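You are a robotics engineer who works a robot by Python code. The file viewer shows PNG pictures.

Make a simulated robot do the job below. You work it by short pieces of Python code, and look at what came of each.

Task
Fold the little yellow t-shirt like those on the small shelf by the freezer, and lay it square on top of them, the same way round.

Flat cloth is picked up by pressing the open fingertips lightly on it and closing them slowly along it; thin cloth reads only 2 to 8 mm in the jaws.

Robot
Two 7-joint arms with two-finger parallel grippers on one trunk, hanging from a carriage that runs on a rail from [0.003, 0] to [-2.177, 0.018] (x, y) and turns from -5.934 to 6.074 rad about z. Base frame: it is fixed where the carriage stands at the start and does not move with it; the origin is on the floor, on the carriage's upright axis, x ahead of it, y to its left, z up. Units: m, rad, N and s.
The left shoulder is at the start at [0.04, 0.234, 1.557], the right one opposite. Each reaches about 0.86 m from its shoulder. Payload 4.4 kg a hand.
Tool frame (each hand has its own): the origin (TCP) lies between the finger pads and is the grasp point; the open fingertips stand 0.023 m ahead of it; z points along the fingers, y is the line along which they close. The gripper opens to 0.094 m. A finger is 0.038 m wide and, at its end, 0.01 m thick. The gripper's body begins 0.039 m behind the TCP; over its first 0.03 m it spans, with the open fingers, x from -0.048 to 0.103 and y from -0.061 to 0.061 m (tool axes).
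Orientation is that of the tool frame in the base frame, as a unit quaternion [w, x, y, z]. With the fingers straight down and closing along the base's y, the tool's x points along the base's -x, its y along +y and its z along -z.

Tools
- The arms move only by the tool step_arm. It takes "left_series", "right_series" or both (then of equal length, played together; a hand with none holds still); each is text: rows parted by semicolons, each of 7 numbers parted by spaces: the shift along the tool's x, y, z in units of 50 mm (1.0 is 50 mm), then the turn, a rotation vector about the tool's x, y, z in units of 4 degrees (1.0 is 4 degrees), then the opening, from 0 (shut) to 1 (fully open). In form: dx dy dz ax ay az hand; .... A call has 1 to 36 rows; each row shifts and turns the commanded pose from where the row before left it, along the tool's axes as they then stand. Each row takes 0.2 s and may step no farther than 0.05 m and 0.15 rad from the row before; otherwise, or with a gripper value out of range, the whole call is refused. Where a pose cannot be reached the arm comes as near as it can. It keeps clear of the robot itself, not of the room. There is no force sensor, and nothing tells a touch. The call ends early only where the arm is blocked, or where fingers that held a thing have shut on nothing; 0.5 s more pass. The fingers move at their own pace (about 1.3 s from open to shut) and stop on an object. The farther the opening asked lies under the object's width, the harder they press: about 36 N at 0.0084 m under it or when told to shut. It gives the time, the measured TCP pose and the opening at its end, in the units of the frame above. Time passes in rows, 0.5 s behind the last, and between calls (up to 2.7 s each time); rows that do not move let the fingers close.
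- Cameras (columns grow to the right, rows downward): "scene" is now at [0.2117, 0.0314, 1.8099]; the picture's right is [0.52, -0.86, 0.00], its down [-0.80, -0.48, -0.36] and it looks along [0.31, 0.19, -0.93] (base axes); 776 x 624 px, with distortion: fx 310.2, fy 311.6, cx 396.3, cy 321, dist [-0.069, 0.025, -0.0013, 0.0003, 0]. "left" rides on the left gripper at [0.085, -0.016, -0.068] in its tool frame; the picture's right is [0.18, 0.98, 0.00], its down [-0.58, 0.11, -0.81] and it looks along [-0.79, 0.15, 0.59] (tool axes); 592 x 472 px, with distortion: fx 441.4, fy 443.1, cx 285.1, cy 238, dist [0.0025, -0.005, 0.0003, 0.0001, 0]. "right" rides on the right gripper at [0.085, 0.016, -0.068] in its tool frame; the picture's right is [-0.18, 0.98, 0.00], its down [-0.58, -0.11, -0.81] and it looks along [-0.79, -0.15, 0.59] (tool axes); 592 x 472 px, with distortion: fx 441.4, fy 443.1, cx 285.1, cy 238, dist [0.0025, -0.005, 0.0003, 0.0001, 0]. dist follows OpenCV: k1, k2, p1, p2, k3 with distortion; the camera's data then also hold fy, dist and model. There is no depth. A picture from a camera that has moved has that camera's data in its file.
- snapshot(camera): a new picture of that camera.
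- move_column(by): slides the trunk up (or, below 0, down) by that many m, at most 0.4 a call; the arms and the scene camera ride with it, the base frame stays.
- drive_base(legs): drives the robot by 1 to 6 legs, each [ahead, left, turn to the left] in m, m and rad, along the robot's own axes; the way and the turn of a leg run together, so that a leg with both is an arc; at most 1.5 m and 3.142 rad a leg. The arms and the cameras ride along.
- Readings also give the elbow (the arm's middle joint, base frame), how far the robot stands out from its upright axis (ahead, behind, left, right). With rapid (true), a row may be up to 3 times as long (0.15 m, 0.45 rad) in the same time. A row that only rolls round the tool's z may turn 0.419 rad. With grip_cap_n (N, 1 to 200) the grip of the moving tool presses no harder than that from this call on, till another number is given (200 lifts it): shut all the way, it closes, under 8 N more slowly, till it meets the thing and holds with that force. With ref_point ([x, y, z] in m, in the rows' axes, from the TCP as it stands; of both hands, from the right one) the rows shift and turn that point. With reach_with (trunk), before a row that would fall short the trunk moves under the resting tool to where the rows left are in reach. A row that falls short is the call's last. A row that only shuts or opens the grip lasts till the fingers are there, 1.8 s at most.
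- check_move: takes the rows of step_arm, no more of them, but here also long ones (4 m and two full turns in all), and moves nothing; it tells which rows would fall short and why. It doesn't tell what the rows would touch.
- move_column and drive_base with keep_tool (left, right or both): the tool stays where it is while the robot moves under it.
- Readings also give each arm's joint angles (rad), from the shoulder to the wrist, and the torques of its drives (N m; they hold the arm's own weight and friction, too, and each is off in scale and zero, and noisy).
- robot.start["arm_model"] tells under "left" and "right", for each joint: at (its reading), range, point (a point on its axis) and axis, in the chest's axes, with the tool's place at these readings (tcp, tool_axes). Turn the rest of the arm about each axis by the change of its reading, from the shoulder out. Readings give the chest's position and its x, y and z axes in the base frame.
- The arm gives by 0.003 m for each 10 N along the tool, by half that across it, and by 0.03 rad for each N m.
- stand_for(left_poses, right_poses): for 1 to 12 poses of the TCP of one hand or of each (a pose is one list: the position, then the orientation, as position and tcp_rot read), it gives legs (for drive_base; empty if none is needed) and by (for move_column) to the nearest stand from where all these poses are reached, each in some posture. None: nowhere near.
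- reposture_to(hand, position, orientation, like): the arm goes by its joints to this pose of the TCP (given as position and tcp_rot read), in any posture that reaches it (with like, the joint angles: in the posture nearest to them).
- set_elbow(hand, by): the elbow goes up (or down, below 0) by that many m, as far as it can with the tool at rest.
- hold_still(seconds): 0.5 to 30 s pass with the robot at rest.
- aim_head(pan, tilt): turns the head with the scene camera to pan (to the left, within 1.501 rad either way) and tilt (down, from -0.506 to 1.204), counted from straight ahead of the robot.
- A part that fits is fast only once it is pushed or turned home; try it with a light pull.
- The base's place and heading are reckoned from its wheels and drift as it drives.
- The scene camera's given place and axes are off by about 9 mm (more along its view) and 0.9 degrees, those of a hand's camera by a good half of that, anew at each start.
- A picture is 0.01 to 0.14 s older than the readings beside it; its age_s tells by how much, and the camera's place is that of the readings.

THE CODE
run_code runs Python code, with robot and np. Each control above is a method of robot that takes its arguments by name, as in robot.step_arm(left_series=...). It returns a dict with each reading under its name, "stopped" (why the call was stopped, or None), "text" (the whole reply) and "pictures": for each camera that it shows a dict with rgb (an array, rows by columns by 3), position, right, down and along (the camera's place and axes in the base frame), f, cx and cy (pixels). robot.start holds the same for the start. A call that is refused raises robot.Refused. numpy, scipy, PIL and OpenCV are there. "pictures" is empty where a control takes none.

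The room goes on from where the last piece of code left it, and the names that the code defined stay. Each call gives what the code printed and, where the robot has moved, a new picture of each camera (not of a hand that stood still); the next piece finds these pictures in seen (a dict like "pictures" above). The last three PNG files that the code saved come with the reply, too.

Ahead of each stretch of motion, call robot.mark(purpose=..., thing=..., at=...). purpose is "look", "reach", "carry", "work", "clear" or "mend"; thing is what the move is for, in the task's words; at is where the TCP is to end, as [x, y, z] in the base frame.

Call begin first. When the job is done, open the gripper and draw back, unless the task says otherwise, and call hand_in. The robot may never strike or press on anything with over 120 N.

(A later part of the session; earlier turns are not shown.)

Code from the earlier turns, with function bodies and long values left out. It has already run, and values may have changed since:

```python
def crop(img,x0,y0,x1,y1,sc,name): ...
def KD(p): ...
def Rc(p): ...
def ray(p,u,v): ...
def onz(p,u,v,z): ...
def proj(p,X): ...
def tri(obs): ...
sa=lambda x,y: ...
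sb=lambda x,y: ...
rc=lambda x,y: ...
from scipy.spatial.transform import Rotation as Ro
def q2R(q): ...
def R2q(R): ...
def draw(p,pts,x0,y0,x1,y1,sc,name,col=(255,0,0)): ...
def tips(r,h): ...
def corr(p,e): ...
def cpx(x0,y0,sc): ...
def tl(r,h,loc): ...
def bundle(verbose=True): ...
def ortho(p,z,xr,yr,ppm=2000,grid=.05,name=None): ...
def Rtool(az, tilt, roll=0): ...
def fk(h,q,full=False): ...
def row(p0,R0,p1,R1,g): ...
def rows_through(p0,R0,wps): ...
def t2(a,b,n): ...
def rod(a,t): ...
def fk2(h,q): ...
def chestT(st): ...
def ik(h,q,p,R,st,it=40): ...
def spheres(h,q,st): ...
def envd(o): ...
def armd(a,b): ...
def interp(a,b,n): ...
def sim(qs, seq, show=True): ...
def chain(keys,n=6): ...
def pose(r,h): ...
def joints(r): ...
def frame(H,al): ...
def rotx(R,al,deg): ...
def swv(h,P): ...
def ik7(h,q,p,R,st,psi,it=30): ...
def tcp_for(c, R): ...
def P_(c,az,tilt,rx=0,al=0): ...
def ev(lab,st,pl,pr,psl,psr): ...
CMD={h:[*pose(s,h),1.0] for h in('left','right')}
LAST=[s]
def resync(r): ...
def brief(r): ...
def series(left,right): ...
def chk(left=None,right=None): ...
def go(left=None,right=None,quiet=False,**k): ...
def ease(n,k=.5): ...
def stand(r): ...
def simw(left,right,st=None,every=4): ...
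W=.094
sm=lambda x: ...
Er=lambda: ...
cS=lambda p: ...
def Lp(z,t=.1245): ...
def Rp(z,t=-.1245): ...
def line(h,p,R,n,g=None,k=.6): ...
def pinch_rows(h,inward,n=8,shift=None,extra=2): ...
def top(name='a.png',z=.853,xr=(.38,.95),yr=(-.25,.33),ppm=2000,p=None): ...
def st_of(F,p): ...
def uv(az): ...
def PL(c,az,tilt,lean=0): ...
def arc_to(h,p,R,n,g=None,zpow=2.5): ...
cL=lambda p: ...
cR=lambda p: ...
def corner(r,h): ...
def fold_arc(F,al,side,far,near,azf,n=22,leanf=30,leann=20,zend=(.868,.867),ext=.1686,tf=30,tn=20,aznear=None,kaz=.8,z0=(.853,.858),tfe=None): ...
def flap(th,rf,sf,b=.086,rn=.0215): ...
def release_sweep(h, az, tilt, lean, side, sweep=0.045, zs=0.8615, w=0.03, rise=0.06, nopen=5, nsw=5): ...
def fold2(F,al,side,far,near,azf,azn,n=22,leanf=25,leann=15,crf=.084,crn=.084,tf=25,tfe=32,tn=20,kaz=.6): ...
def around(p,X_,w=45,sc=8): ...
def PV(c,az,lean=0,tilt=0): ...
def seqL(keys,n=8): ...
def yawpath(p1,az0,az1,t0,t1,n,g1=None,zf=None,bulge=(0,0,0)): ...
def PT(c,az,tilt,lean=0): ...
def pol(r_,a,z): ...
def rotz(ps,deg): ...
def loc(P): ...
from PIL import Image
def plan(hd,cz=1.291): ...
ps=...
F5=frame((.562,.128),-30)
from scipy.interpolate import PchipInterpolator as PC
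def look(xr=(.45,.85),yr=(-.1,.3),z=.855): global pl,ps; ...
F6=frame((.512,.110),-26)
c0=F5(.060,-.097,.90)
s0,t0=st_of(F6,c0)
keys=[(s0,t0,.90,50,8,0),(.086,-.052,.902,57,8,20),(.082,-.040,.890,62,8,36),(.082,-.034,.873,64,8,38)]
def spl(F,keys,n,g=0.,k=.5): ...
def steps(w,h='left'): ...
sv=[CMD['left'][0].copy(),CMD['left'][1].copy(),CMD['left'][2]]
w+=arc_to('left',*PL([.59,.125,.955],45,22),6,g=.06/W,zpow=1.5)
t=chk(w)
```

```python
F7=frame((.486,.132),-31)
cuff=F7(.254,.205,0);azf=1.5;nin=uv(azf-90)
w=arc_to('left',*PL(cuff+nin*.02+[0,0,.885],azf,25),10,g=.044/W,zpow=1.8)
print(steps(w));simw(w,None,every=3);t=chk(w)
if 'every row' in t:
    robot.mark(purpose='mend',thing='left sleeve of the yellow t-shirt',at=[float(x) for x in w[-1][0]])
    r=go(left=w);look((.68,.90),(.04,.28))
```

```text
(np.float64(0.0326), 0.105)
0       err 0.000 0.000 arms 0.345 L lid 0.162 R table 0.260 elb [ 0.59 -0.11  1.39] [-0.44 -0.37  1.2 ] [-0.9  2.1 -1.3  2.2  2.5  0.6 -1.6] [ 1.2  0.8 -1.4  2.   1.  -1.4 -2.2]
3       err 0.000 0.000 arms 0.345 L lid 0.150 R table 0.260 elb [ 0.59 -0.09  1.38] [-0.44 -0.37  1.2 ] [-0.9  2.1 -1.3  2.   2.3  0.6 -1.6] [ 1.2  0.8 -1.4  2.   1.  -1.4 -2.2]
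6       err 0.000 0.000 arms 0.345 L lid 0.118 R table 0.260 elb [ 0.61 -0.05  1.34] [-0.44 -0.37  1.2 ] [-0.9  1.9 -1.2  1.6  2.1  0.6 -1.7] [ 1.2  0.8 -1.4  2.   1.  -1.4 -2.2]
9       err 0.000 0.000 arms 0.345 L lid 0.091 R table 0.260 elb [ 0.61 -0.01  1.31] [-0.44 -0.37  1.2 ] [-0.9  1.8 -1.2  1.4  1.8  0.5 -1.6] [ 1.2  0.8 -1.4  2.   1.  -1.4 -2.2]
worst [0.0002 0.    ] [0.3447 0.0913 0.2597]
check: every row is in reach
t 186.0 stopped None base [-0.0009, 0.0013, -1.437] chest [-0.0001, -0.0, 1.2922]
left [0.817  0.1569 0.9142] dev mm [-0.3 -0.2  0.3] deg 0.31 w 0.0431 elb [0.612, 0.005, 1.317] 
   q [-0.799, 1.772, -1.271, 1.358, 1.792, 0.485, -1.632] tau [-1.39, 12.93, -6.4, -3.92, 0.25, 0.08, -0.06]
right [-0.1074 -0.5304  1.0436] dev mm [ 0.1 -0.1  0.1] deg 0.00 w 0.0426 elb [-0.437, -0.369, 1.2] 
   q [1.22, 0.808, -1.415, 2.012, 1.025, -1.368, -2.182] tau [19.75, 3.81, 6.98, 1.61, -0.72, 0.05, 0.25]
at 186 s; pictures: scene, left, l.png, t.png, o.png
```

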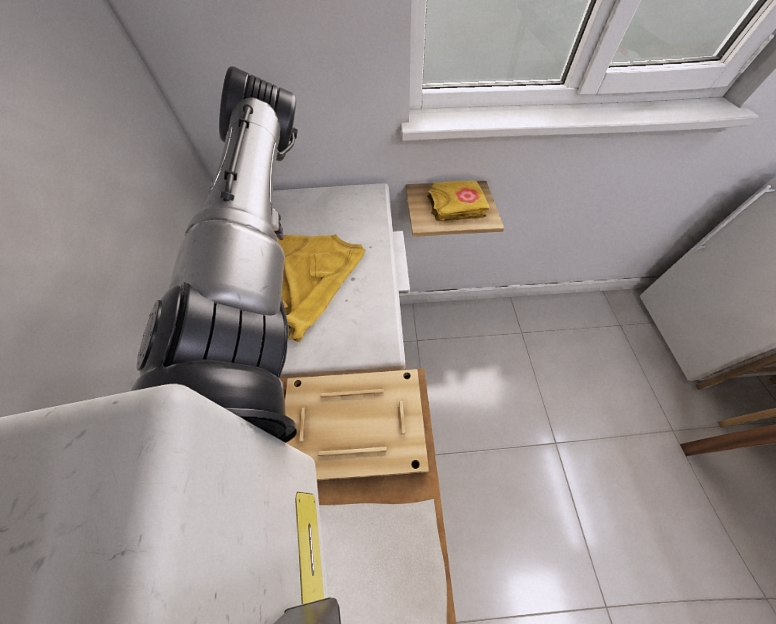

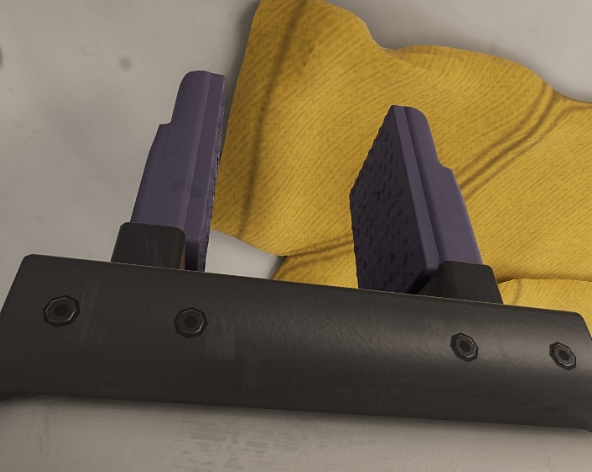

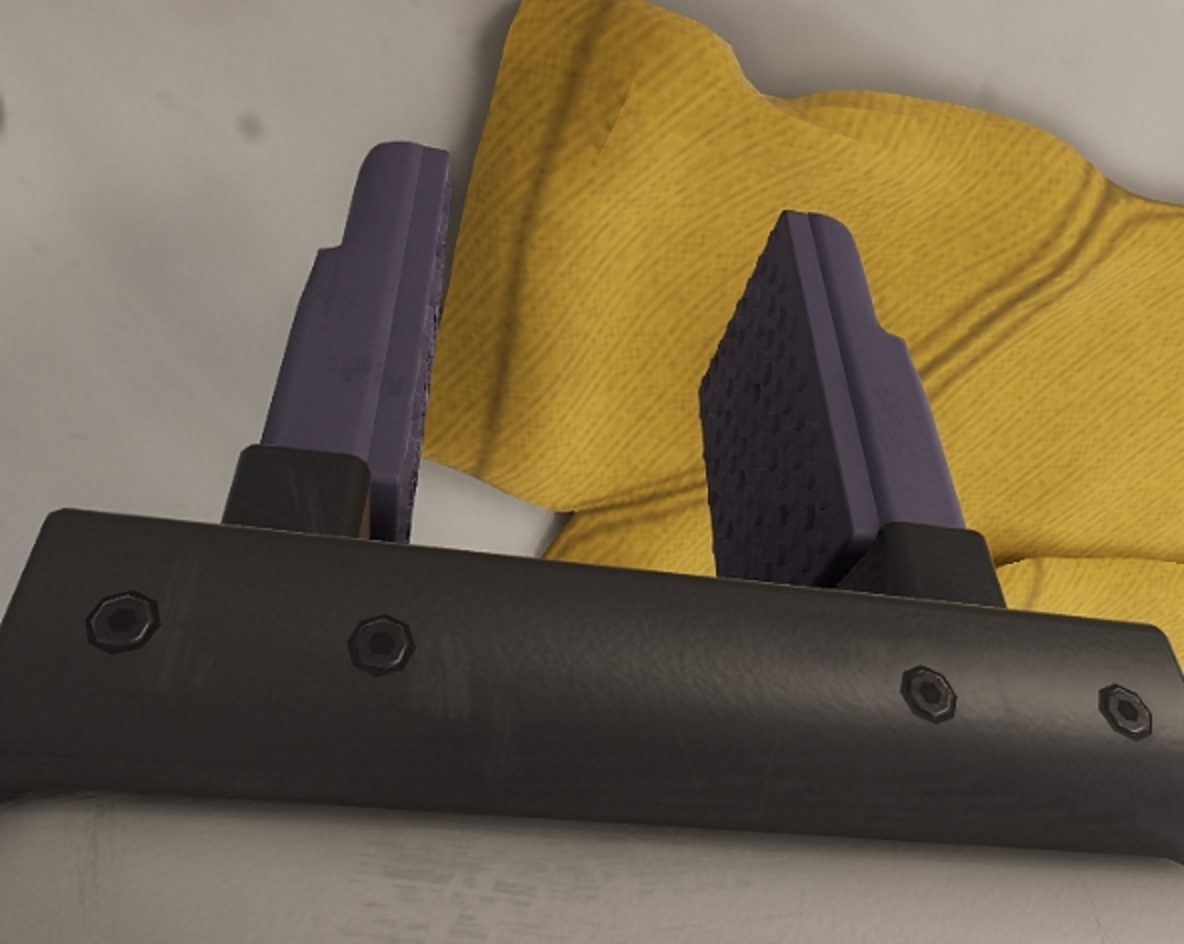

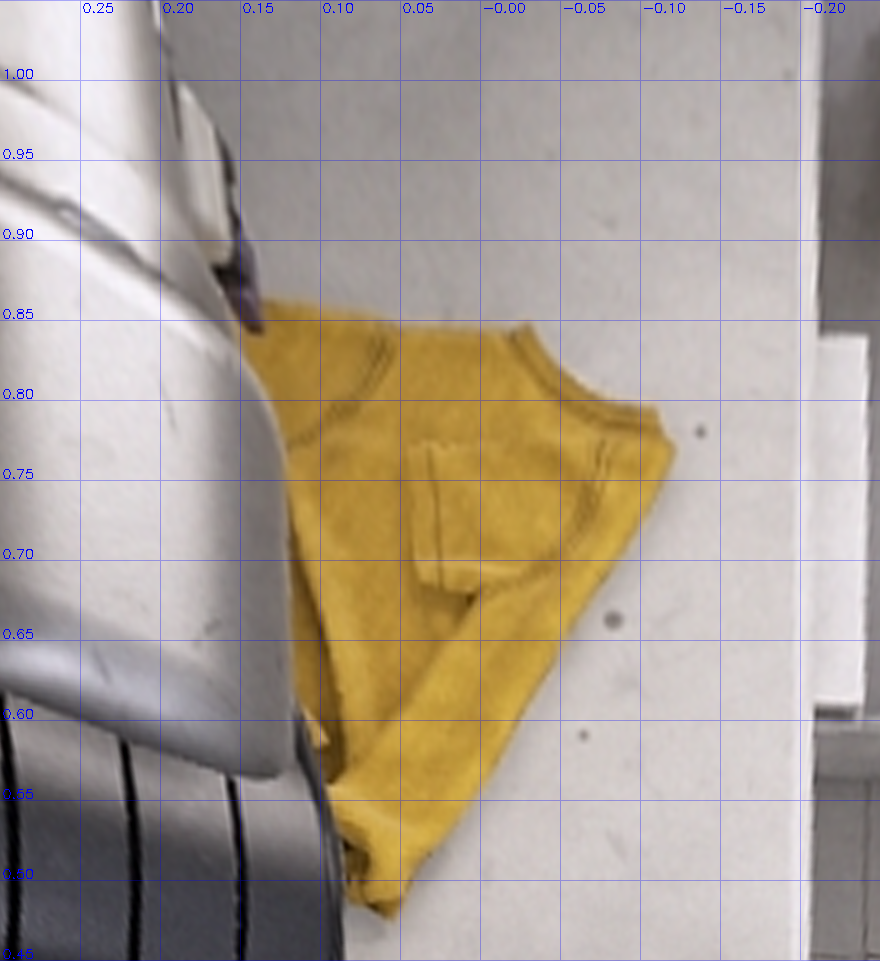

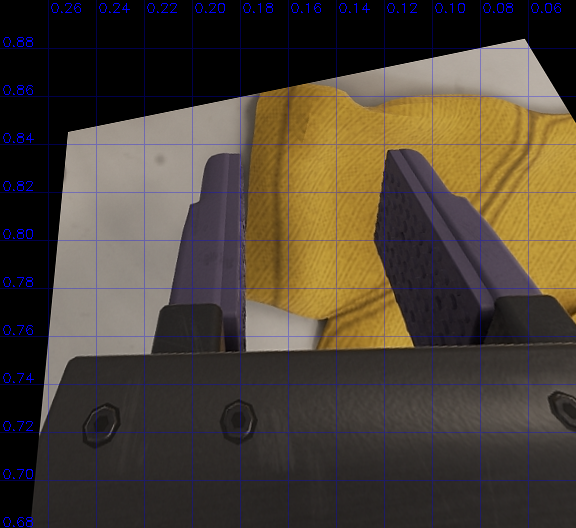

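```python
cuff=np.array([.815,.177,0]);azf=0;nin=uv(azf-90)
cS0=cuff+nin*.019
r=go(line('left',*PL(cS0+[0,0,.8505],azf,25),4,g=.044/W))
r=go(pinch_rows('left',nin))
far=st_of(F7,corner(r,'left'));print(far)
Lw,_=fold2(F7,-31,1,far,(0,.1),azf,0,n=19,kaz=.7,crf=.089)
print(steps(Lw));simw(Lw,None,every=6);t=chk(Lw)
if 'every row' in t and r['left_gripper_width']>.002:
    robot.mark(purpose='mend',thing='left sleeve of the yellow t-shirt (fold in again)',at=[float(x) for x in Lw[-1][0]])
    r=go(left=Lw);look((.56,.88),(-.08,.24))
```

```text
t 187.2 stopped None base [-0.0008, 0.0013, -1.437] chest [0.0004, -0.0001, 1.2923]
left [0.8225 0.1577 0.8809] dev mm [ 0.  -0.3  1.5] deg 0.26 w 0.0431 elb [0.612, 0.029, 1.292] 
   q [-0.771, 1.676, -1.21, 1.258, 1.751, 0.422, -1.672] tau [-3.08, 11.79, -4.7, -3.87, 0.04, -0.04, -0.03]
right [-0.1068 -0.5304  1.0435] dev mm [ 0.7 -0.1  0. ] deg 0.00 w 0.0426 elb [-0.437, -0.369, 1.2] 
   q [1.22, 0.808, -1.415, 2.012, 1.025, -1.368, -2.182] tau [19.12, 4.3, 7.1, 1.42, -0.79, 0.13, 0.18]
t 189.8 stopped None base [-0.0008, 0.0013, -1.437] chest [0.0004, 0.0002, 1.2922]
left [0.8226 0.1388 0.8809] dev mm [0.1 0.3 1.5] deg 0.13 w 0.0036 elb [0.612, 0.022, 1.298] 
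   q [-0.752, 1.698, -1.183, 1.288, 1.789, 0.377, -1.721] tau [-0.7, 11.95, -3.5, -3.43, 0.06, 0.27, -0.04]
right [-0.1067 -0.5301  1.0434] dev mm [ 0.8  0.2 -0.1] deg 0.14 w 0.0426 elb [-0.437, -0.369, 1.2] 
   q [1.22, 0.808, -1.415, 2.012, 1.025, -1.368, -2.182] tau [19.48, 4.4, 6.68, 1.47, -0.84, 0.11, 0.14]
(np.float64(0.27860813955977815), np.float64(0.17536939963346668))
(np.float64(0.0194), 0.109)
0       err 0.000 0.000 arms 0.345 L lid 0.066 R table 0.260 elb [0.61 0.02 1.3 ] [-0.44 -0.37  1.2 ] [-0.8  1.7 -1.2  1.3  1.9  0.4 -1.8] [ 1.2  0.8 -1.4  2.   1.  -1.4 -2.2]
6       err 0.000 0.000 arms 0.345 L lid 0.122 R table 0.260 elb [ 0.61 -0.05  1.36] [-0.44 -0.37  1.2 ] [-0.9  1.9 -1.2  1.6  2.3  0.6 -2.4] [ 1.2  0.8 -1.4  2.   1.  -1.4 -2.2]
12      err 0.003 0.000 arms 0.345 L lid 0.108 R table 0.260 elb [ 0.59 -0.12  1.35] [-0.44 -0.37  1.2 ] [-1.1  2.1 -1.   1.9  2.5  1.  -3. ] [ 1.2  0.8 -1.4  2.   1.  -1.4 -2.2]
18      err 0.052 0.000 arms 0.345 L lid 0.084 R table 0.260 elb [ 0.6  -0.11  1.34] [-0.44 -0.37  1.2 ] [-1.1  2.1 -0.9  1.8  2.4  0.8 -3. ] [ 1.2  0.8 -1.4  2.   1.  -1.4 -2.2]
worst [0.0516 0.    ] [0.3447 0.0659 0.2603]
check: every row is in reach
t 198.1 stopped None base [-0.0009, 0.0013, -1.437] chest [-0.0001, -0.0, 1.2901]
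left [ 0.7368 -0.0039  0.8978] dev mm [-0.8  0.  -0. ] deg 0.27 w 0.0036 elb [0.569, 0.169, 1.31] 
   q [1.253, 1.983, -2.347, 1.808, -0.061, -0.562, -1.567] tau [-5.09, 4.57, 6.97, -0.34, -0.24, -0.46, -0.08]
right [-0.1074 -0.5304  1.0437] dev mm [ 0.1 -0.1  0.2] deg 0.00 w 0.0426 elb [-0.438, -0.369, 1.2] 
   q [1.229, 0.808, -1.421, 2.014, 1.03, -1.368, -2.18] tau [19.44, 4.04, 7.36, 2.08, -0.81, 0.09, 0.18]
at 198 s; pictures: scene, left, l.png, t.png, o.png
```

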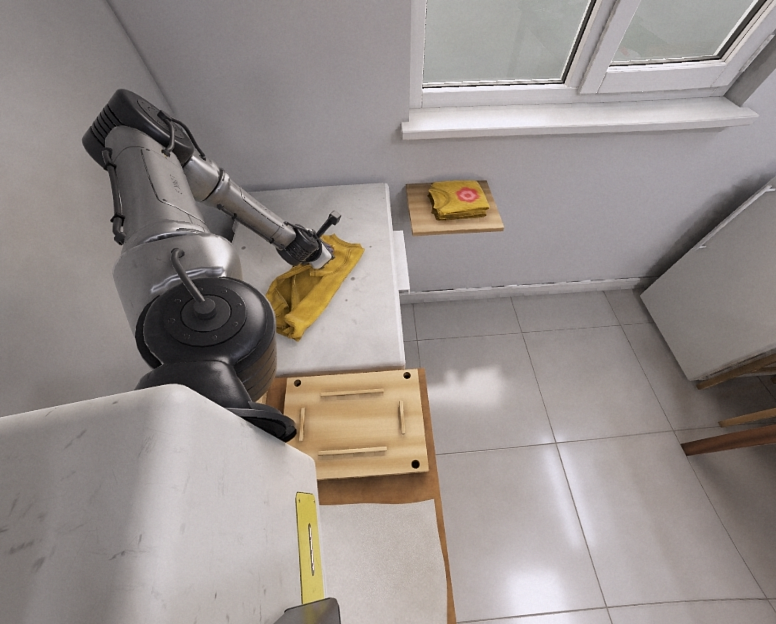

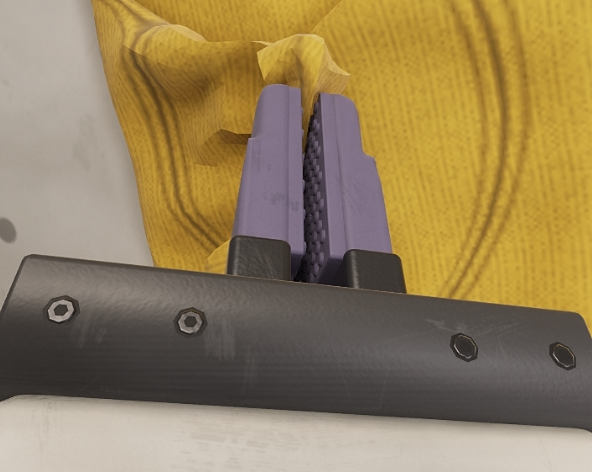

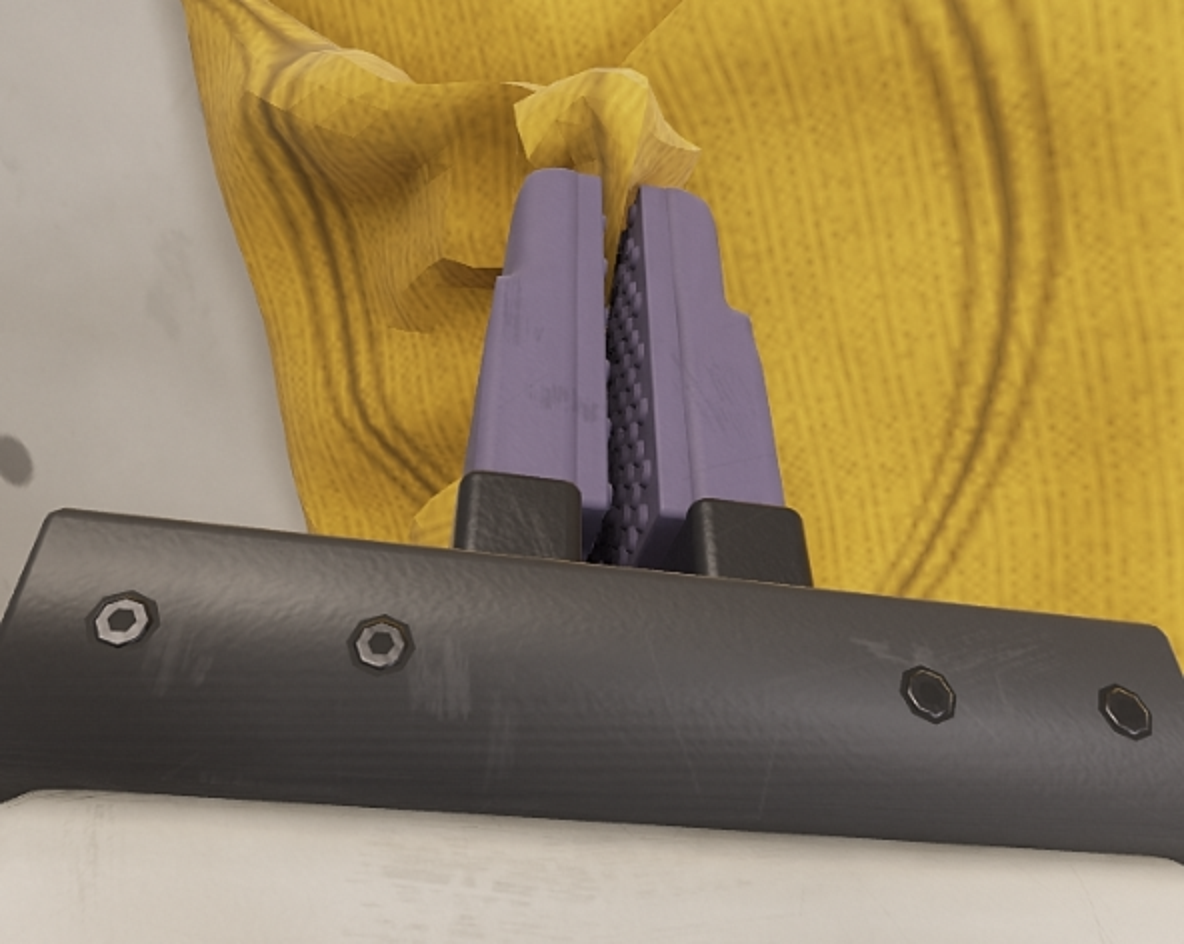

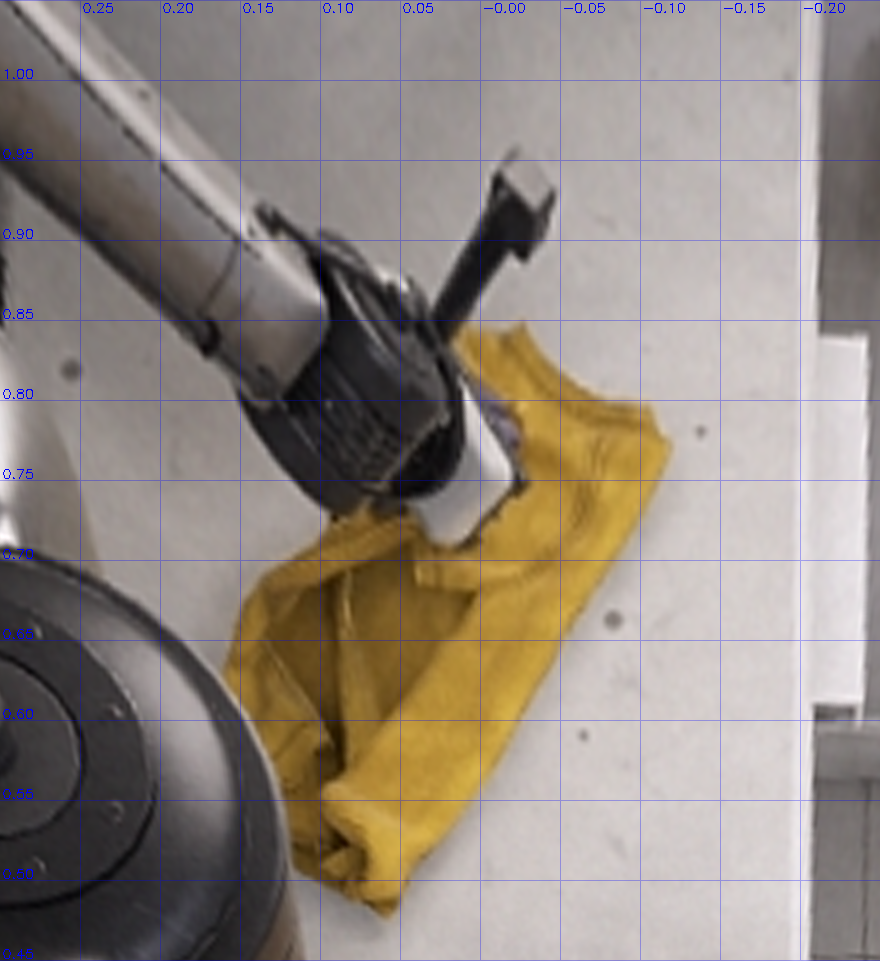

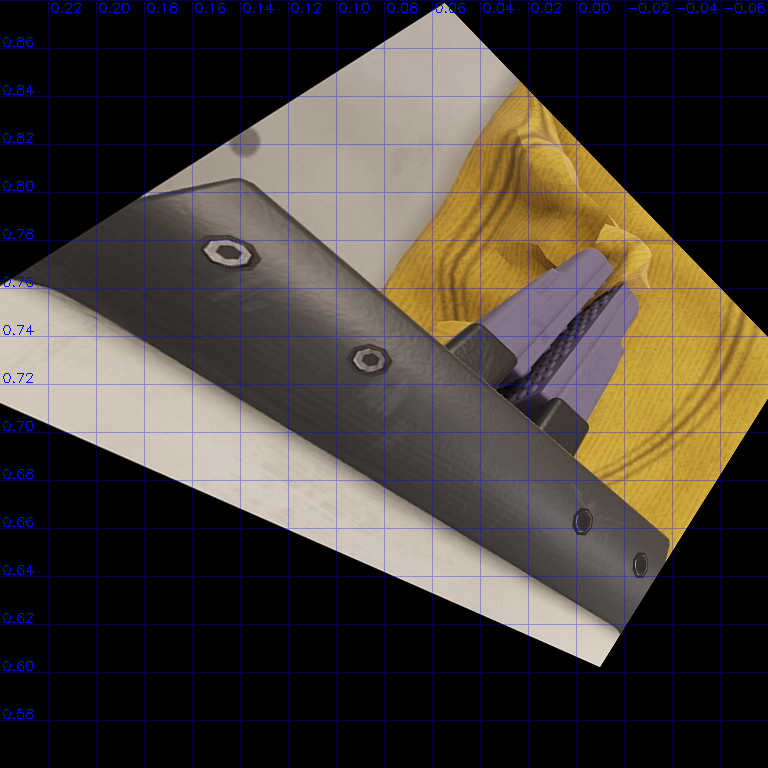

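```python
aze=-31-.7*31
rel=release_sweep('left',aze,32,25,1,sweep=.045,zs=.869,rise=.07)
q=simw(rel,None,every=6);st=stand(LAST[0])
for a0,a1,a2 in((38,0,-31),(-52,-90,-121),(128,90,59)):
    print(a0)
    keys=[('rel',st,rel[-1][:2]),('mid',st,PL([.63,.06,.95],(aze+a0)/2,15)),('hov',st,PL([.585,.11,.90],a0,10)),('pin',st,PL([.585,.11,.855],a0,10)),('up',st,PL(F7(.07,.07,.93),(a0+a1)/2,10)),('out',st,PL(F7(.06,.135,.885),a1,10)),
      ('back',st,PL(F7(.03,.08,.91),(a1+a2)/2,10)),('in',st,PL(F7(.025,.03,.87),a2,10)),('up',st,PL(F7(.02,0,.93),a2,10)),('mid',st,PL(F7(.02,0,.93),(a2+59)/2,5)),('hem',st,PL(F7(.02,0,.852),59,0)),('top',st,PL(F7(.19,0,1.0),59,0,10)),('end',st,PL(F7(.33,0,.885),59,0,22))]
    q_,o=sim(q,seqL(keys));print('worst',o[:,:2].max(0),o[:,2:].min(0))
```

```text
0       err 0.000 0.000 arms 0.345 L lid 0.058 R table 0.261 elb [0.57 0.17 1.31] [-0.44 -0.37  1.2 ] [ 1.3  2.  -2.3  1.8 -0.  -0.4 -1.6] [ 1.2  0.8 -1.4  2.   1.  -1.4 -2.2]
6       err 0.000 0.000 arms 0.345 L lid 0.073 R table 0.261 elb [0.56 0.19 1.31] [-0.44 -0.37  1.2 ] [ 1.3  2.  -2.3  1.7  0.  -0.1 -1.5] [ 1.2  0.8 -1.4  2.   1.  -1.4 -2.2]
12      err 0.000 0.000 arms 0.345 L lid 0.142 R table 0.261 elb [0.55 0.18 1.38] [-0.44 -0.37  1.2 ] [ 0.9  2.1 -2.   2.   0.1 -0.2 -1.5] [ 1.2  0.8 -1.4  2.   1.  -1.4 -2.2]
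worst [0.0001 0.    ] [0.3447 0.0576 0.2607]
38
rel     err 0.000 0.000 arms 0.345 L lid 0.142 R table 0.261 elb [0.55 0.18 1.38] [-0.44 -0.37  1.2 ] [ 0.9  2.1 -2.   2.   0.1 -0.2 -1.5] [ 1.2  0.8 -1.4  2.   1.  -1.4 -2.2]
mid     err 0.000 0.000 arms 0.345 L lid 0.157 R table 0.261 elb [0.54 0.15 1.44] [-0.44 -0.37  1.2 ] [ 0.6  2.2 -1.9  2.1  0.7 -0.3 -1.2] [ 1.2  0.8 -1.4  2.   1.  -1.4 -2.2]
hov     err 0.000 0.000 arms 0.345 L lid 0.107 R table 0.261 elb [0.53 0.2  1.39] [-0.44 -0.37  1.2 ] [ 0.9  2.2 -2.2  2.1  0.8 -0.5 -0.7] [ 1.2  0.8 -1.4  2.   1.  -1.4 -2.2]
pin     err 0.000 0.000 arms 0.345 L lid 0.062 R table 0.261 elb [0.55 0.2  1.35] [-0.44 -0.37  1.2 ] [ 1.1  2.1 -2.4  2.   0.7 -0.5 -0.6] [ 1.2  0.8 -1.4  2.   1.  -1.4 -2.2]
up      err 0.000 0.000 arms 0.345 L lid 0.137 R table 0.261 elb [0.51 0.2  1.43] [-0.44 -0.37  1.2 ] [ 0.8  2.3 -2.2  2.1  0.7 -0.3 -0.9] [ 1.2  0.8 -1.4  2.   1.  -1.4 -2.2]
out     err 0.000 0.000 arms 0.345 L lid 0.092 R table 0.261 elb [0.52 0.22 1.39] [-0.44 -0.37  1.2 ] [ 1.   2.2 -2.5  1.9  0.4 -0.1 -1.1] [ 1.2  0.8 -1.4  2.   1.  -1.4 -2.2]
back    err 0.000 0.000 arms 0.345 L lid 0.117 R table 0.261 elb [0.49 0.24 1.42] [-0.44 -0.37  1.2 ] [ 0.9  2.3 -2.4  2.1  0.2 -0.2 -1.2] [ 1.2  0.8 -1.4  2.   1.  -1.4 -2.2]
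in      err 0.000 0.000 arms 0.345 L lid 0.077 R table 0.261 elb [0.48 0.27 1.36] [-0.44 -0.37  1.2 ] [ 1.2  2.4 -2.5  2.1  0.4 -0.4 -1.7] [ 1.2  0.8 -1.4  2.   1.  -1.4 -2.2]
up      err 0.000 0.000 arms 0.345 L pegs 0.105 R table 0.261 elb [0.47 0.26 1.41] [-0.44 -0.37  1.2 ] [ 1.   2.4 -2.4  2.3  0.4 -0.4 -1.7] [ 1.2  0.8 -1.4  2.   1.  -1.4 -2.2]
mid     err 0.000 0.000 arms 0.345 L wall 0.093 R table 0.261 elb [0.45 0.28 1.4 ] [-0.44 -0.37  1.2 ] [ 1.1  2.5 -2.3  2.3  0.8 -0.6 -1.3] [ 1.2  0.8 -1.4  2.   1.  -1.4 -2.2]
hem     err 0.000 0.000 arms 0.345 L wall 0.056 R table 0.261 elb [0.42 0.32 1.29] [-0.44 -0.37  1.2 ] [ 1.5  2.5 -2.5  2.2  0.9 -0.8 -0.8] [ 1.2  0.8 -1.4  2.   1.  -1.4 -2.2]
top     err 0.000 0.000 arms 0.345 L wall 0.134 R table 0.261 elb [0.51 0.24 1.35] [-0.44 -0.37  1.2 ] [ 1.2  2.3 -1.8  1.9  1.7 -1.2 -1.1] [ 1.2  0.8 -1.4  2.   1.  -1.4 -2.2]
end     err 0.000 0.000 arms 0.345 L lid 0.072 R table 0.261 elb [0.61 0.04 1.27] [-0.44 -0.37  1.2 ] [ 1.4  1.6 -2.3  1.   2.2 -1.2 -1.5] [ 1.2  0.8 -1.4  2.   1.  -1.4 -2.2]
worst [0.0002 0.    ] [0.3447 0.0563 0.2607]
-52
rel     err 0.000 0.000 arms 0.345 L lid 0.142 R table 0.261 elb [0.55 0.18 1.38] [-0.44 -0.37  1.2 ] [ 0.9  2.1 -2.   2.   0.1 -0.2 -1.5] [ 1.2  0.8 -1.4  2.   1.  -1.4 -2.2]
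mid     err 0.000 0.000 arms 0.345 L lid 0.157 R table 0.261 elb [0.54 0.15 1.45] [-0.44 -0.37  1.2 ] [ 0.6  2.2 -1.9  2.1  0.2 -0.  -1.5] [ 1.2  0.8 -1.4  2.   1.  -1.4 -2.2]
hov     err 0.000 0.000 arms 0.345 L lid 0.107 R table 0.261 elb [0.54 0.18 1.41] [-0.44 -0.37  1.2 ] [ 0.8  2.2 -2.3  2.1  0.1 -0.1 -1.5] [ 1.2  0.8 -1.4  2.   1.  -1.4 -2.2]
pin     err 0.000 0.000 arms 0.345 L lid 0.062 R table 0.261 elb [0.55 0.19 1.36] [-0.44 -0.37  1.2 ] [ 1.   2.1 -2.4  2.   0.1 -0.2 -1.5] [ 1.2  0.8 -1.4  2.   1.  -1.4 -2.2]
up      err 0.000 0.000 arms 0.345 L lid 0.137 R table 0.261 elb [0.51 0.2  1.43] [-0.44 -0.37  1.2 ] [ 0.8  2.3 -2.3  2.  -0.1  0.1 -1.7] [ 1.2  0.8 -1.4  2.   1.  -1.4 -2.2]
out     err 0.000 0.000 arms 0.345 L lid 0.092 R table 0.261 elb [0.51 0.24 1.38] [-0.44 -0.37  1.2 ] [ 1.1  2.3 -2.5  1.8 -0.3  0.3 -2. ] [ 1.2  0.8 -1.4  2.   1.  -1.4 -2.2]
back    err 0.000 0.000 arms 0.345 L lid 0.117 R table 0.261 elb [0.5  0.23 1.42] [-0.44 -0.37  1.2 ] [ 0.9  2.3 -2.4  2.  -0.4  0.2 -2.1] [ 1.2  0.8 -1.4  2.   1.  -1.4 -2.2]
in      err 0.000 0.000 arms 0.345 L lid 0.077 R table 0.261 elb [0.54 0.2  1.38] [-0.44 -0.37  1.2 ] [ 0.9  2.1 -2.5  2.1 -0.5 -0.  -2.2] [ 1.2  0.8 -1.4  2.   1.  -1.4 -2.2]
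up      err 0.000 0.000 arms 0.345 L pegs 0.093 R table 0.261 elb [0.53 0.17 1.44] [-0.44 -0.37  1.2 ] [ 0.7  2.2 -2.3  2.3 -0.5 -0.  -2.2] [ 1.2  0.8 -1.4  2.   1.  -1.4 -2.2]
mid     err 0.000 0.000 arms 0.345 L pegs 0.107 R table 0.261 elb [0.51 0.2  1.43] [-0.44 -0.37  1.2 ] [ 0.8  2.3 -2.3  2.3  0.3 -0.3 -1.4] [ 1.2  0.8 -1.4  2.   1.  -1.4 -2.2]
hem     err 0.000 0.000 arms 0.345 L lid 0.058 R table 0.261 elb [0.46 0.3  1.31] [-0.44 -0.37  1.2 ] [ 1.4  2.4 -2.5  2.2  0.9 -0.6 -0.7] [ 1.2  0.8 -1.4  2.   1.  -1.4 -2.2]
top     err 0.000 0.000 arms 0.345 L wall 0.156 R table 0.261 elb [0.52 0.22 1.39] [-0.44 -0.37  1.2 ] [ 1.1  2.2 -1.8  1.9  1.8 -1.  -1.1] [ 1.2  0.8 -1.4  2.   1.  -1.4 -2.2]
end     err 0.000 0.000 arms 0.345 L lid 0.072 R table 0.261 elb [0.61 0.04 1.27] [-0.44 -0.37  1.2 ] [ 1.2  1.6 -2.1  1.   2.2 -1.2 -1.5] [ 1.2  0.8 -1.4  2.   1.  -1.4 -2.2]
worst [0.0002 0.    ] [0.3447 0.0581 0.2607]
128
rel     err 0.000 0.000 arms 0.345 L lid 0.142 R table 0.261 elb [0.55 0.18 1.38] [-0.44 -0.37  1.2 ] [ 0.9  2.1 -2.   2.   0.1 -0.2 -1.5] [ 1.2  0.8 -1.4  2.   1.  -1.4 -2.2]
mid     err 0.000 0.000 arms 0.345 L lid 0.157 R table 0.261 elb [0.53 0.19 1.42] [-0.44 -0.37  1.2 ] [ 0.8  2.2 -1.9  2.1  1.1 -0.7 -0.9] [ 1.2  0.8 -1.4  2.   1.  -1.4 -2.2]
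hov     err 0.000 0.000 arms 0.345 L lid 0.107 R table 0.261 elb [0.51 0.24 1.36] [-0.44 -0.37  1.2 ] [ 1.1  2.3 -2.2  2.   1.4 -0.7  0.2] [ 1.2  0.8 -1.4  2.   1.  -1.4 -2.2]
pin     err 0.000 0.000 arms 0.345 L lid 0.062 R table 0.261 elb [0.53 0.22 1.33] [-0.44 -0.37  1.2 ] [ 1.2  2.2 -2.4  1.9  1.4 -0.7  0.3] [ 1.2  0.8 -1.4  2.   1.  -1.4 -2.2]
up      err 0.000 0.000 arms 0.345 L wall 0.125 R table 0.261 elb [0.49 0.25 1.4 ] [-0.44 -0.37  1.2 ] [ 1.   2.4 -2.2  2.1  1.4 -0.7 -0.2] [ 1.2  0.8 -1.4  2.   1.  -1.4 -2.2]
out     err 0.000 0.000 arms 0.345 L lid 0.092 R table 0.261 elb [0.5  0.25 1.37] [-0.44 -0.37  1.2 ] [ 1.1  2.3 -2.4  1.8  1.4 -0.5 -0.6] [ 1.2  0.8 -1.4  2.   1.  -1.4 -2.2]
back    err 0.000 0.000 arms 0.345 L wall 0.112 R table 0.261 elb [0.47 0.26 1.4 ] [-0.44 -0.37  1.2 ] [ 1.1  2.4 -2.4  2.1  1.  -0.6 -0.5] [ 1.2  0.8 -1.4  2.   1.  -1.4 -2.2]
in      err 0.000 0.000 arms 0.345 L lid 0.077 R table 0.261 elb [0.48 0.27 1.35] [-0.44 -0.37  1.2 ] [ 1.2  2.3 -2.5  2.2  0.7 -0.7 -0.4] [ 1.2  0.8 -1.4  2.   1.  -1.4 -2.2]
up      err 0.000 0.000 arms 0.345 L pegs 0.089 R table 0.261 elb [0.47 0.27 1.4 ] [-0.44 -0.37  1.2 ] [ 1.1  2.4 -2.3  2.4  0.8 -0.7 -0.4] [ 1.2  0.8 -1.4  2.   1.  -1.4 -2.2]
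mid     err 0.000 0.000 arms 0.345 L pegs 0.090 R table 0.261 elb [0.47 0.27 1.4 ] [-0.44 -0.37  1.2 ] [ 1.1  2.4 -2.3  2.3  0.9 -0.6 -0.5] [ 1.2  0.8 -1.4  2.   1.  -1.4 -2.2]
hem     err 0.000 0.000 arms 0.345 L lid 0.058 R table 0.261 elb [0.46 0.3  1.31] [-0.44 -0.37  1.2 ] [ 1.4  2.4 -2.5  2.2  0.9 -0.6 -0.7] [ 1.2  0.8 -1.4  2.   1.  -1.4 -2.2]
top     err 0.000 0.000 arms 0.345 L wall 0.156 R table 0.261 elb [0.52 0.22 1.39] [-0.44 -0.37  1.2 ] [ 1.1  2.2 -1.8  1.9  1.8 -1.  -1.1] [ 1.2  0.8 -1.4  2.   1.  -1.4 -2.2]
end     err 0.000 0.000 arms 0.345 L lid 0.072 R table 0.261 elb [0.61 0.04 1.27] [-0.44 -0.37  1.2 ] [ 1.2  1.6 -2.1  1.   2.2 -1.2 -1.5] [ 1.2  0.8 -1.4  2.   1.  -1.4 -2.2]
worst [0.0001 0.    ] [0.3447 0.0581 0.2607]
at 198 s; pictures: none, as the robot has not moved
```

```python
sv=[CMD['left'][0].copy(),CMD['left'][1].copy(),CMD['left'][2]]
w=list(rel);CMD['left']=list(w[-1])
w+=yawpath(PL([.585,.112,.91],38,18)[0],aze,38,32,18,12,.04/W,bulge=(0,0,.015))
CMD['left']=sv
print(steps(w));t=chk(w)
if 'every row' in t:
    robot.mark(purpose='mend',thing='left hem corner of the yellow t-shirt',at=[float(x) for x in w[-1][0]])
    r=go(left=w);look((.44,.70),(-.02,.24))
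```

```text
(np.float64(0.035), 0.149)
check: every row is in reach
t 203.6 stopped None base [-0.0009, 0.0013, -1.437] chest [-0.0001, -0.0, 1.2924]
left [0.5926 0.1189 0.9378] dev mm [-1.   0.2  0.1] deg 0.23 w 0.0392 elb [0.511, 0.235, 1.381] 
   q [1.07, 2.264, -2.251, 2.164, 0.73, -0.731, -0.686] tau [-11.42, 6.24, 5.51, 0.78, -0.02, -0.12, -0.1]
right [-0.1074 -0.5303  1.0434] dev mm [ 0.1  0.  -0.1] deg 0.00 w 0.0426 elb [-0.438, -0.369, 1.201] 
   q [1.225, 0.808, -1.422, 2.012, 1.026, -1.365, -2.18] tau [20.17, 3.95, 6.74, 1.76, -0.79, 0.12, 0.2]
at 204 s; pictures: scene, left, l.png, t.png, o.png
```

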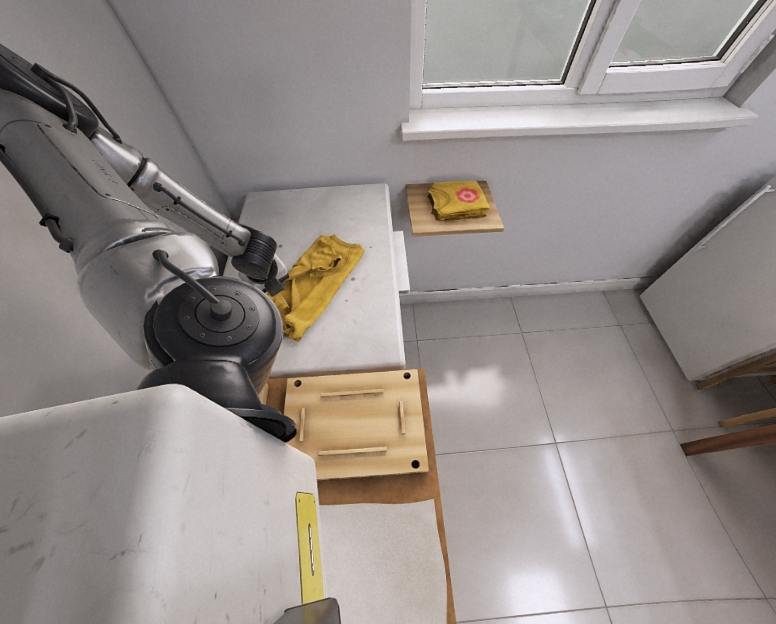

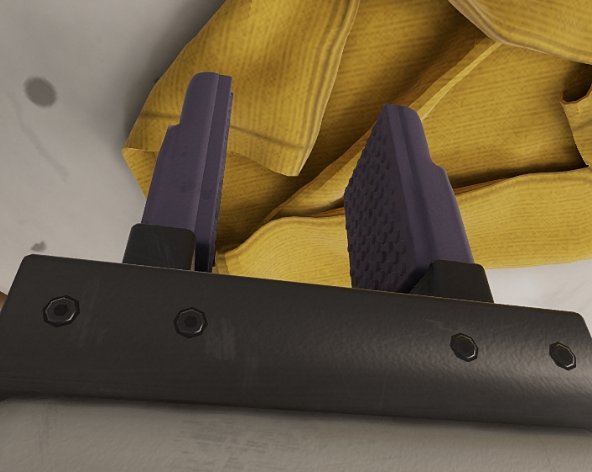

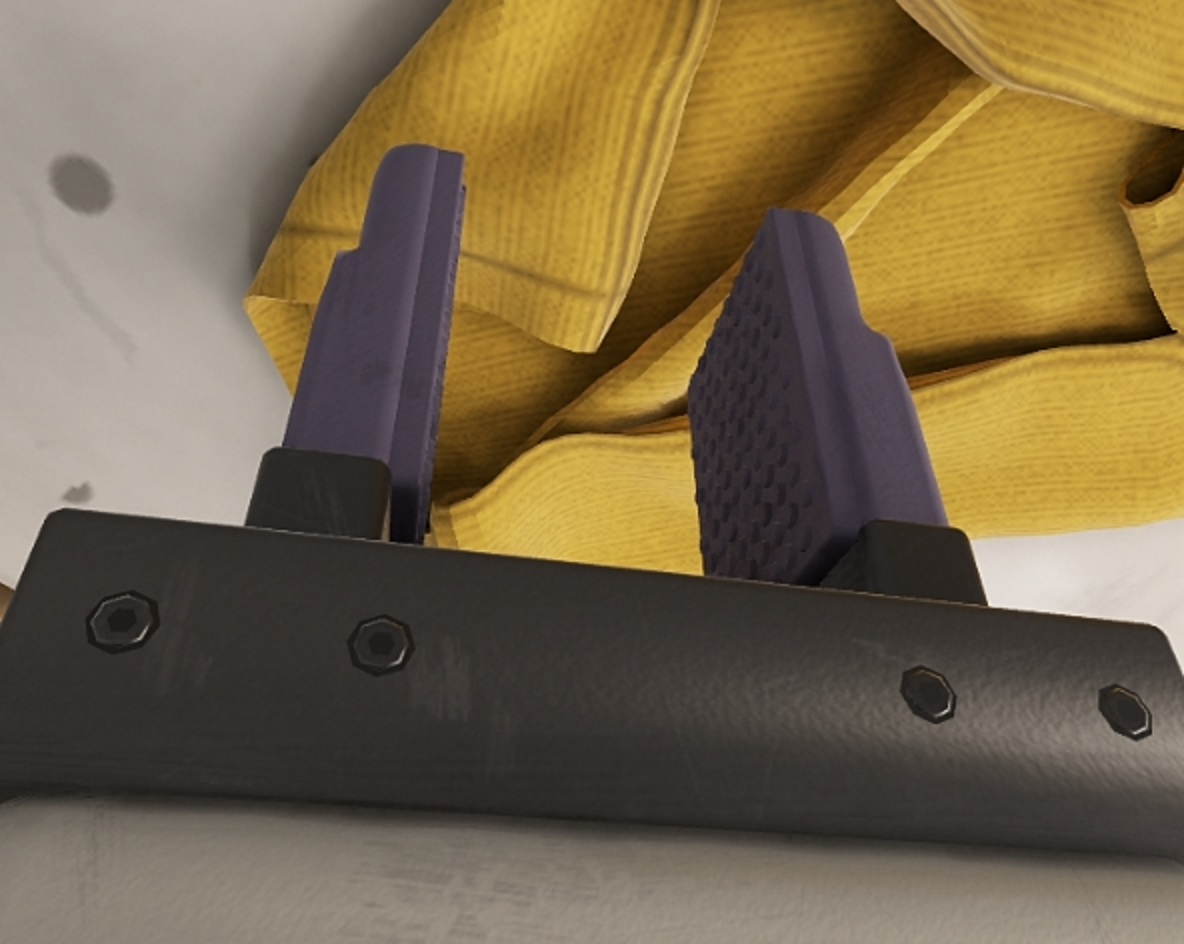

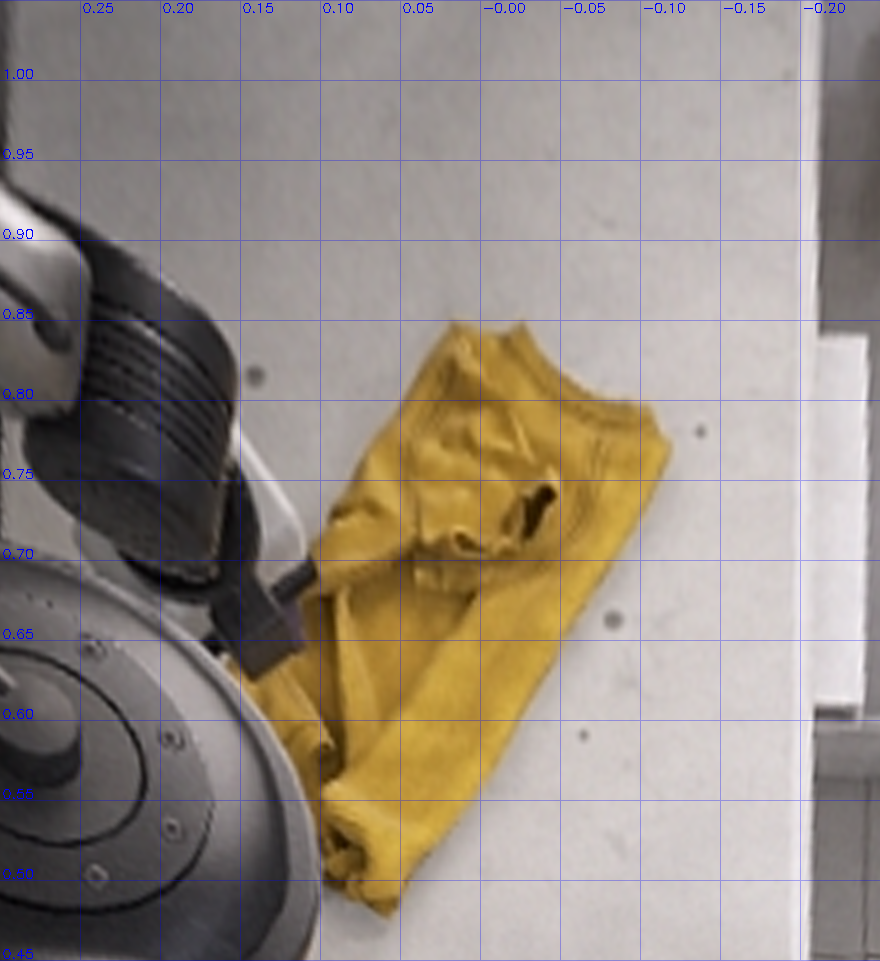

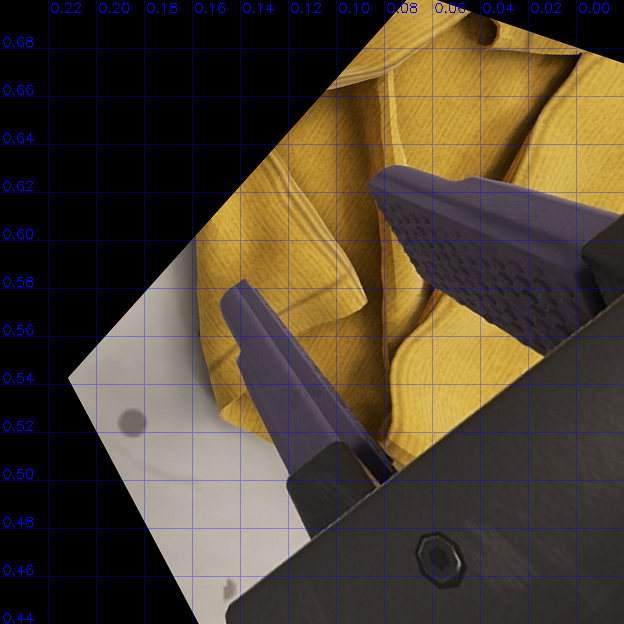

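```python
azc=34;nin=uv(azc+90)
seam=np.array([.591,.0985,0])
cS0=seam+nin*.0135
r=go(line('left',*PL(cS0+[0,0,.8558],azc,10,-4),6,g=.036/W))
s=robot.snapshot(camera='left'); Image.fromarray(s['pictures']['left']['rgb']).resize((1184,944)).save('l0.png')
r=go(pinch_rows('left',nin,n=7))
s=robot.snapshot(camera='left'); Image.fromarray(s['pictures']['left']['rgb']).resize((1184,944)).save('l.png')
c0=CMD['left'][0]+CMD['left'][1]@np.array([-.019*np.sin(np.radians(10))/.3,0,.023]);print(c0,st_of(F7,c0))
```

```text
t 205.2 stopped None base [-0.0008, 0.0013, -1.437] chest [0.0002, 0.0001, 1.2913]
left [0.5878 0.1147 0.8816] dev mm [-0.4 -0.2  1.3] deg 0.23 w 0.0361 elb [0.521, 0.234, 1.34] 
   q [1.216, 2.204, -2.454, 2.035, 0.661, -0.511, -0.707] tau [-11.07, 3.92, 3.67, 1.13, 0.04, -0.07, -0.03]
right [-0.1071 -0.5302  1.0435] dev mm [0.4 0.1 0. ] deg 0.00 w 0.0426 elb [-0.438, -0.369, 1.201] 
   q [1.227, 0.808, -1.422, 2.012, 1.028, -1.367, -2.18] tau [19.24, 4.18, 6.78, 1.75, -0.81, 0.13, 0.18]
t 207.8 stopped None base [-0.0009, 0.0013, -1.437] chest [0.0001, -0.0, 1.2912]
left [0.579  0.127  0.8812] dev mm [-0.5 -0.8  0.9] deg 0.22 w 0.0034 elb [0.514, 0.242, 1.341] 
   q [1.222, 2.231, -2.48, 2.046, 0.625, -0.504, -0.702] tau [-12.44, 4.03, 4.5, 1.7, 0.04, -0.08, -0.05]
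right [-0.1071 -0.5304  1.0436] dev mm [ 0.4 -0.1  0.1] deg 0.00 w 0.0426 elb [-0.438, -0.369, 1.201] 
   q [1.227, 0.808, -1.422, 2.012, 1.028, -1.367, -2.18] tau [19.45, 3.87, 7.15, 1.81, -0.75, 0.09, 0.2]
[0.5748 0.1225 0.8558] (np.float64(0.08097341625914571), np.float64(0.03761982288251518))
at 208 s; pictures: scene, left, l0.png, l.png
```

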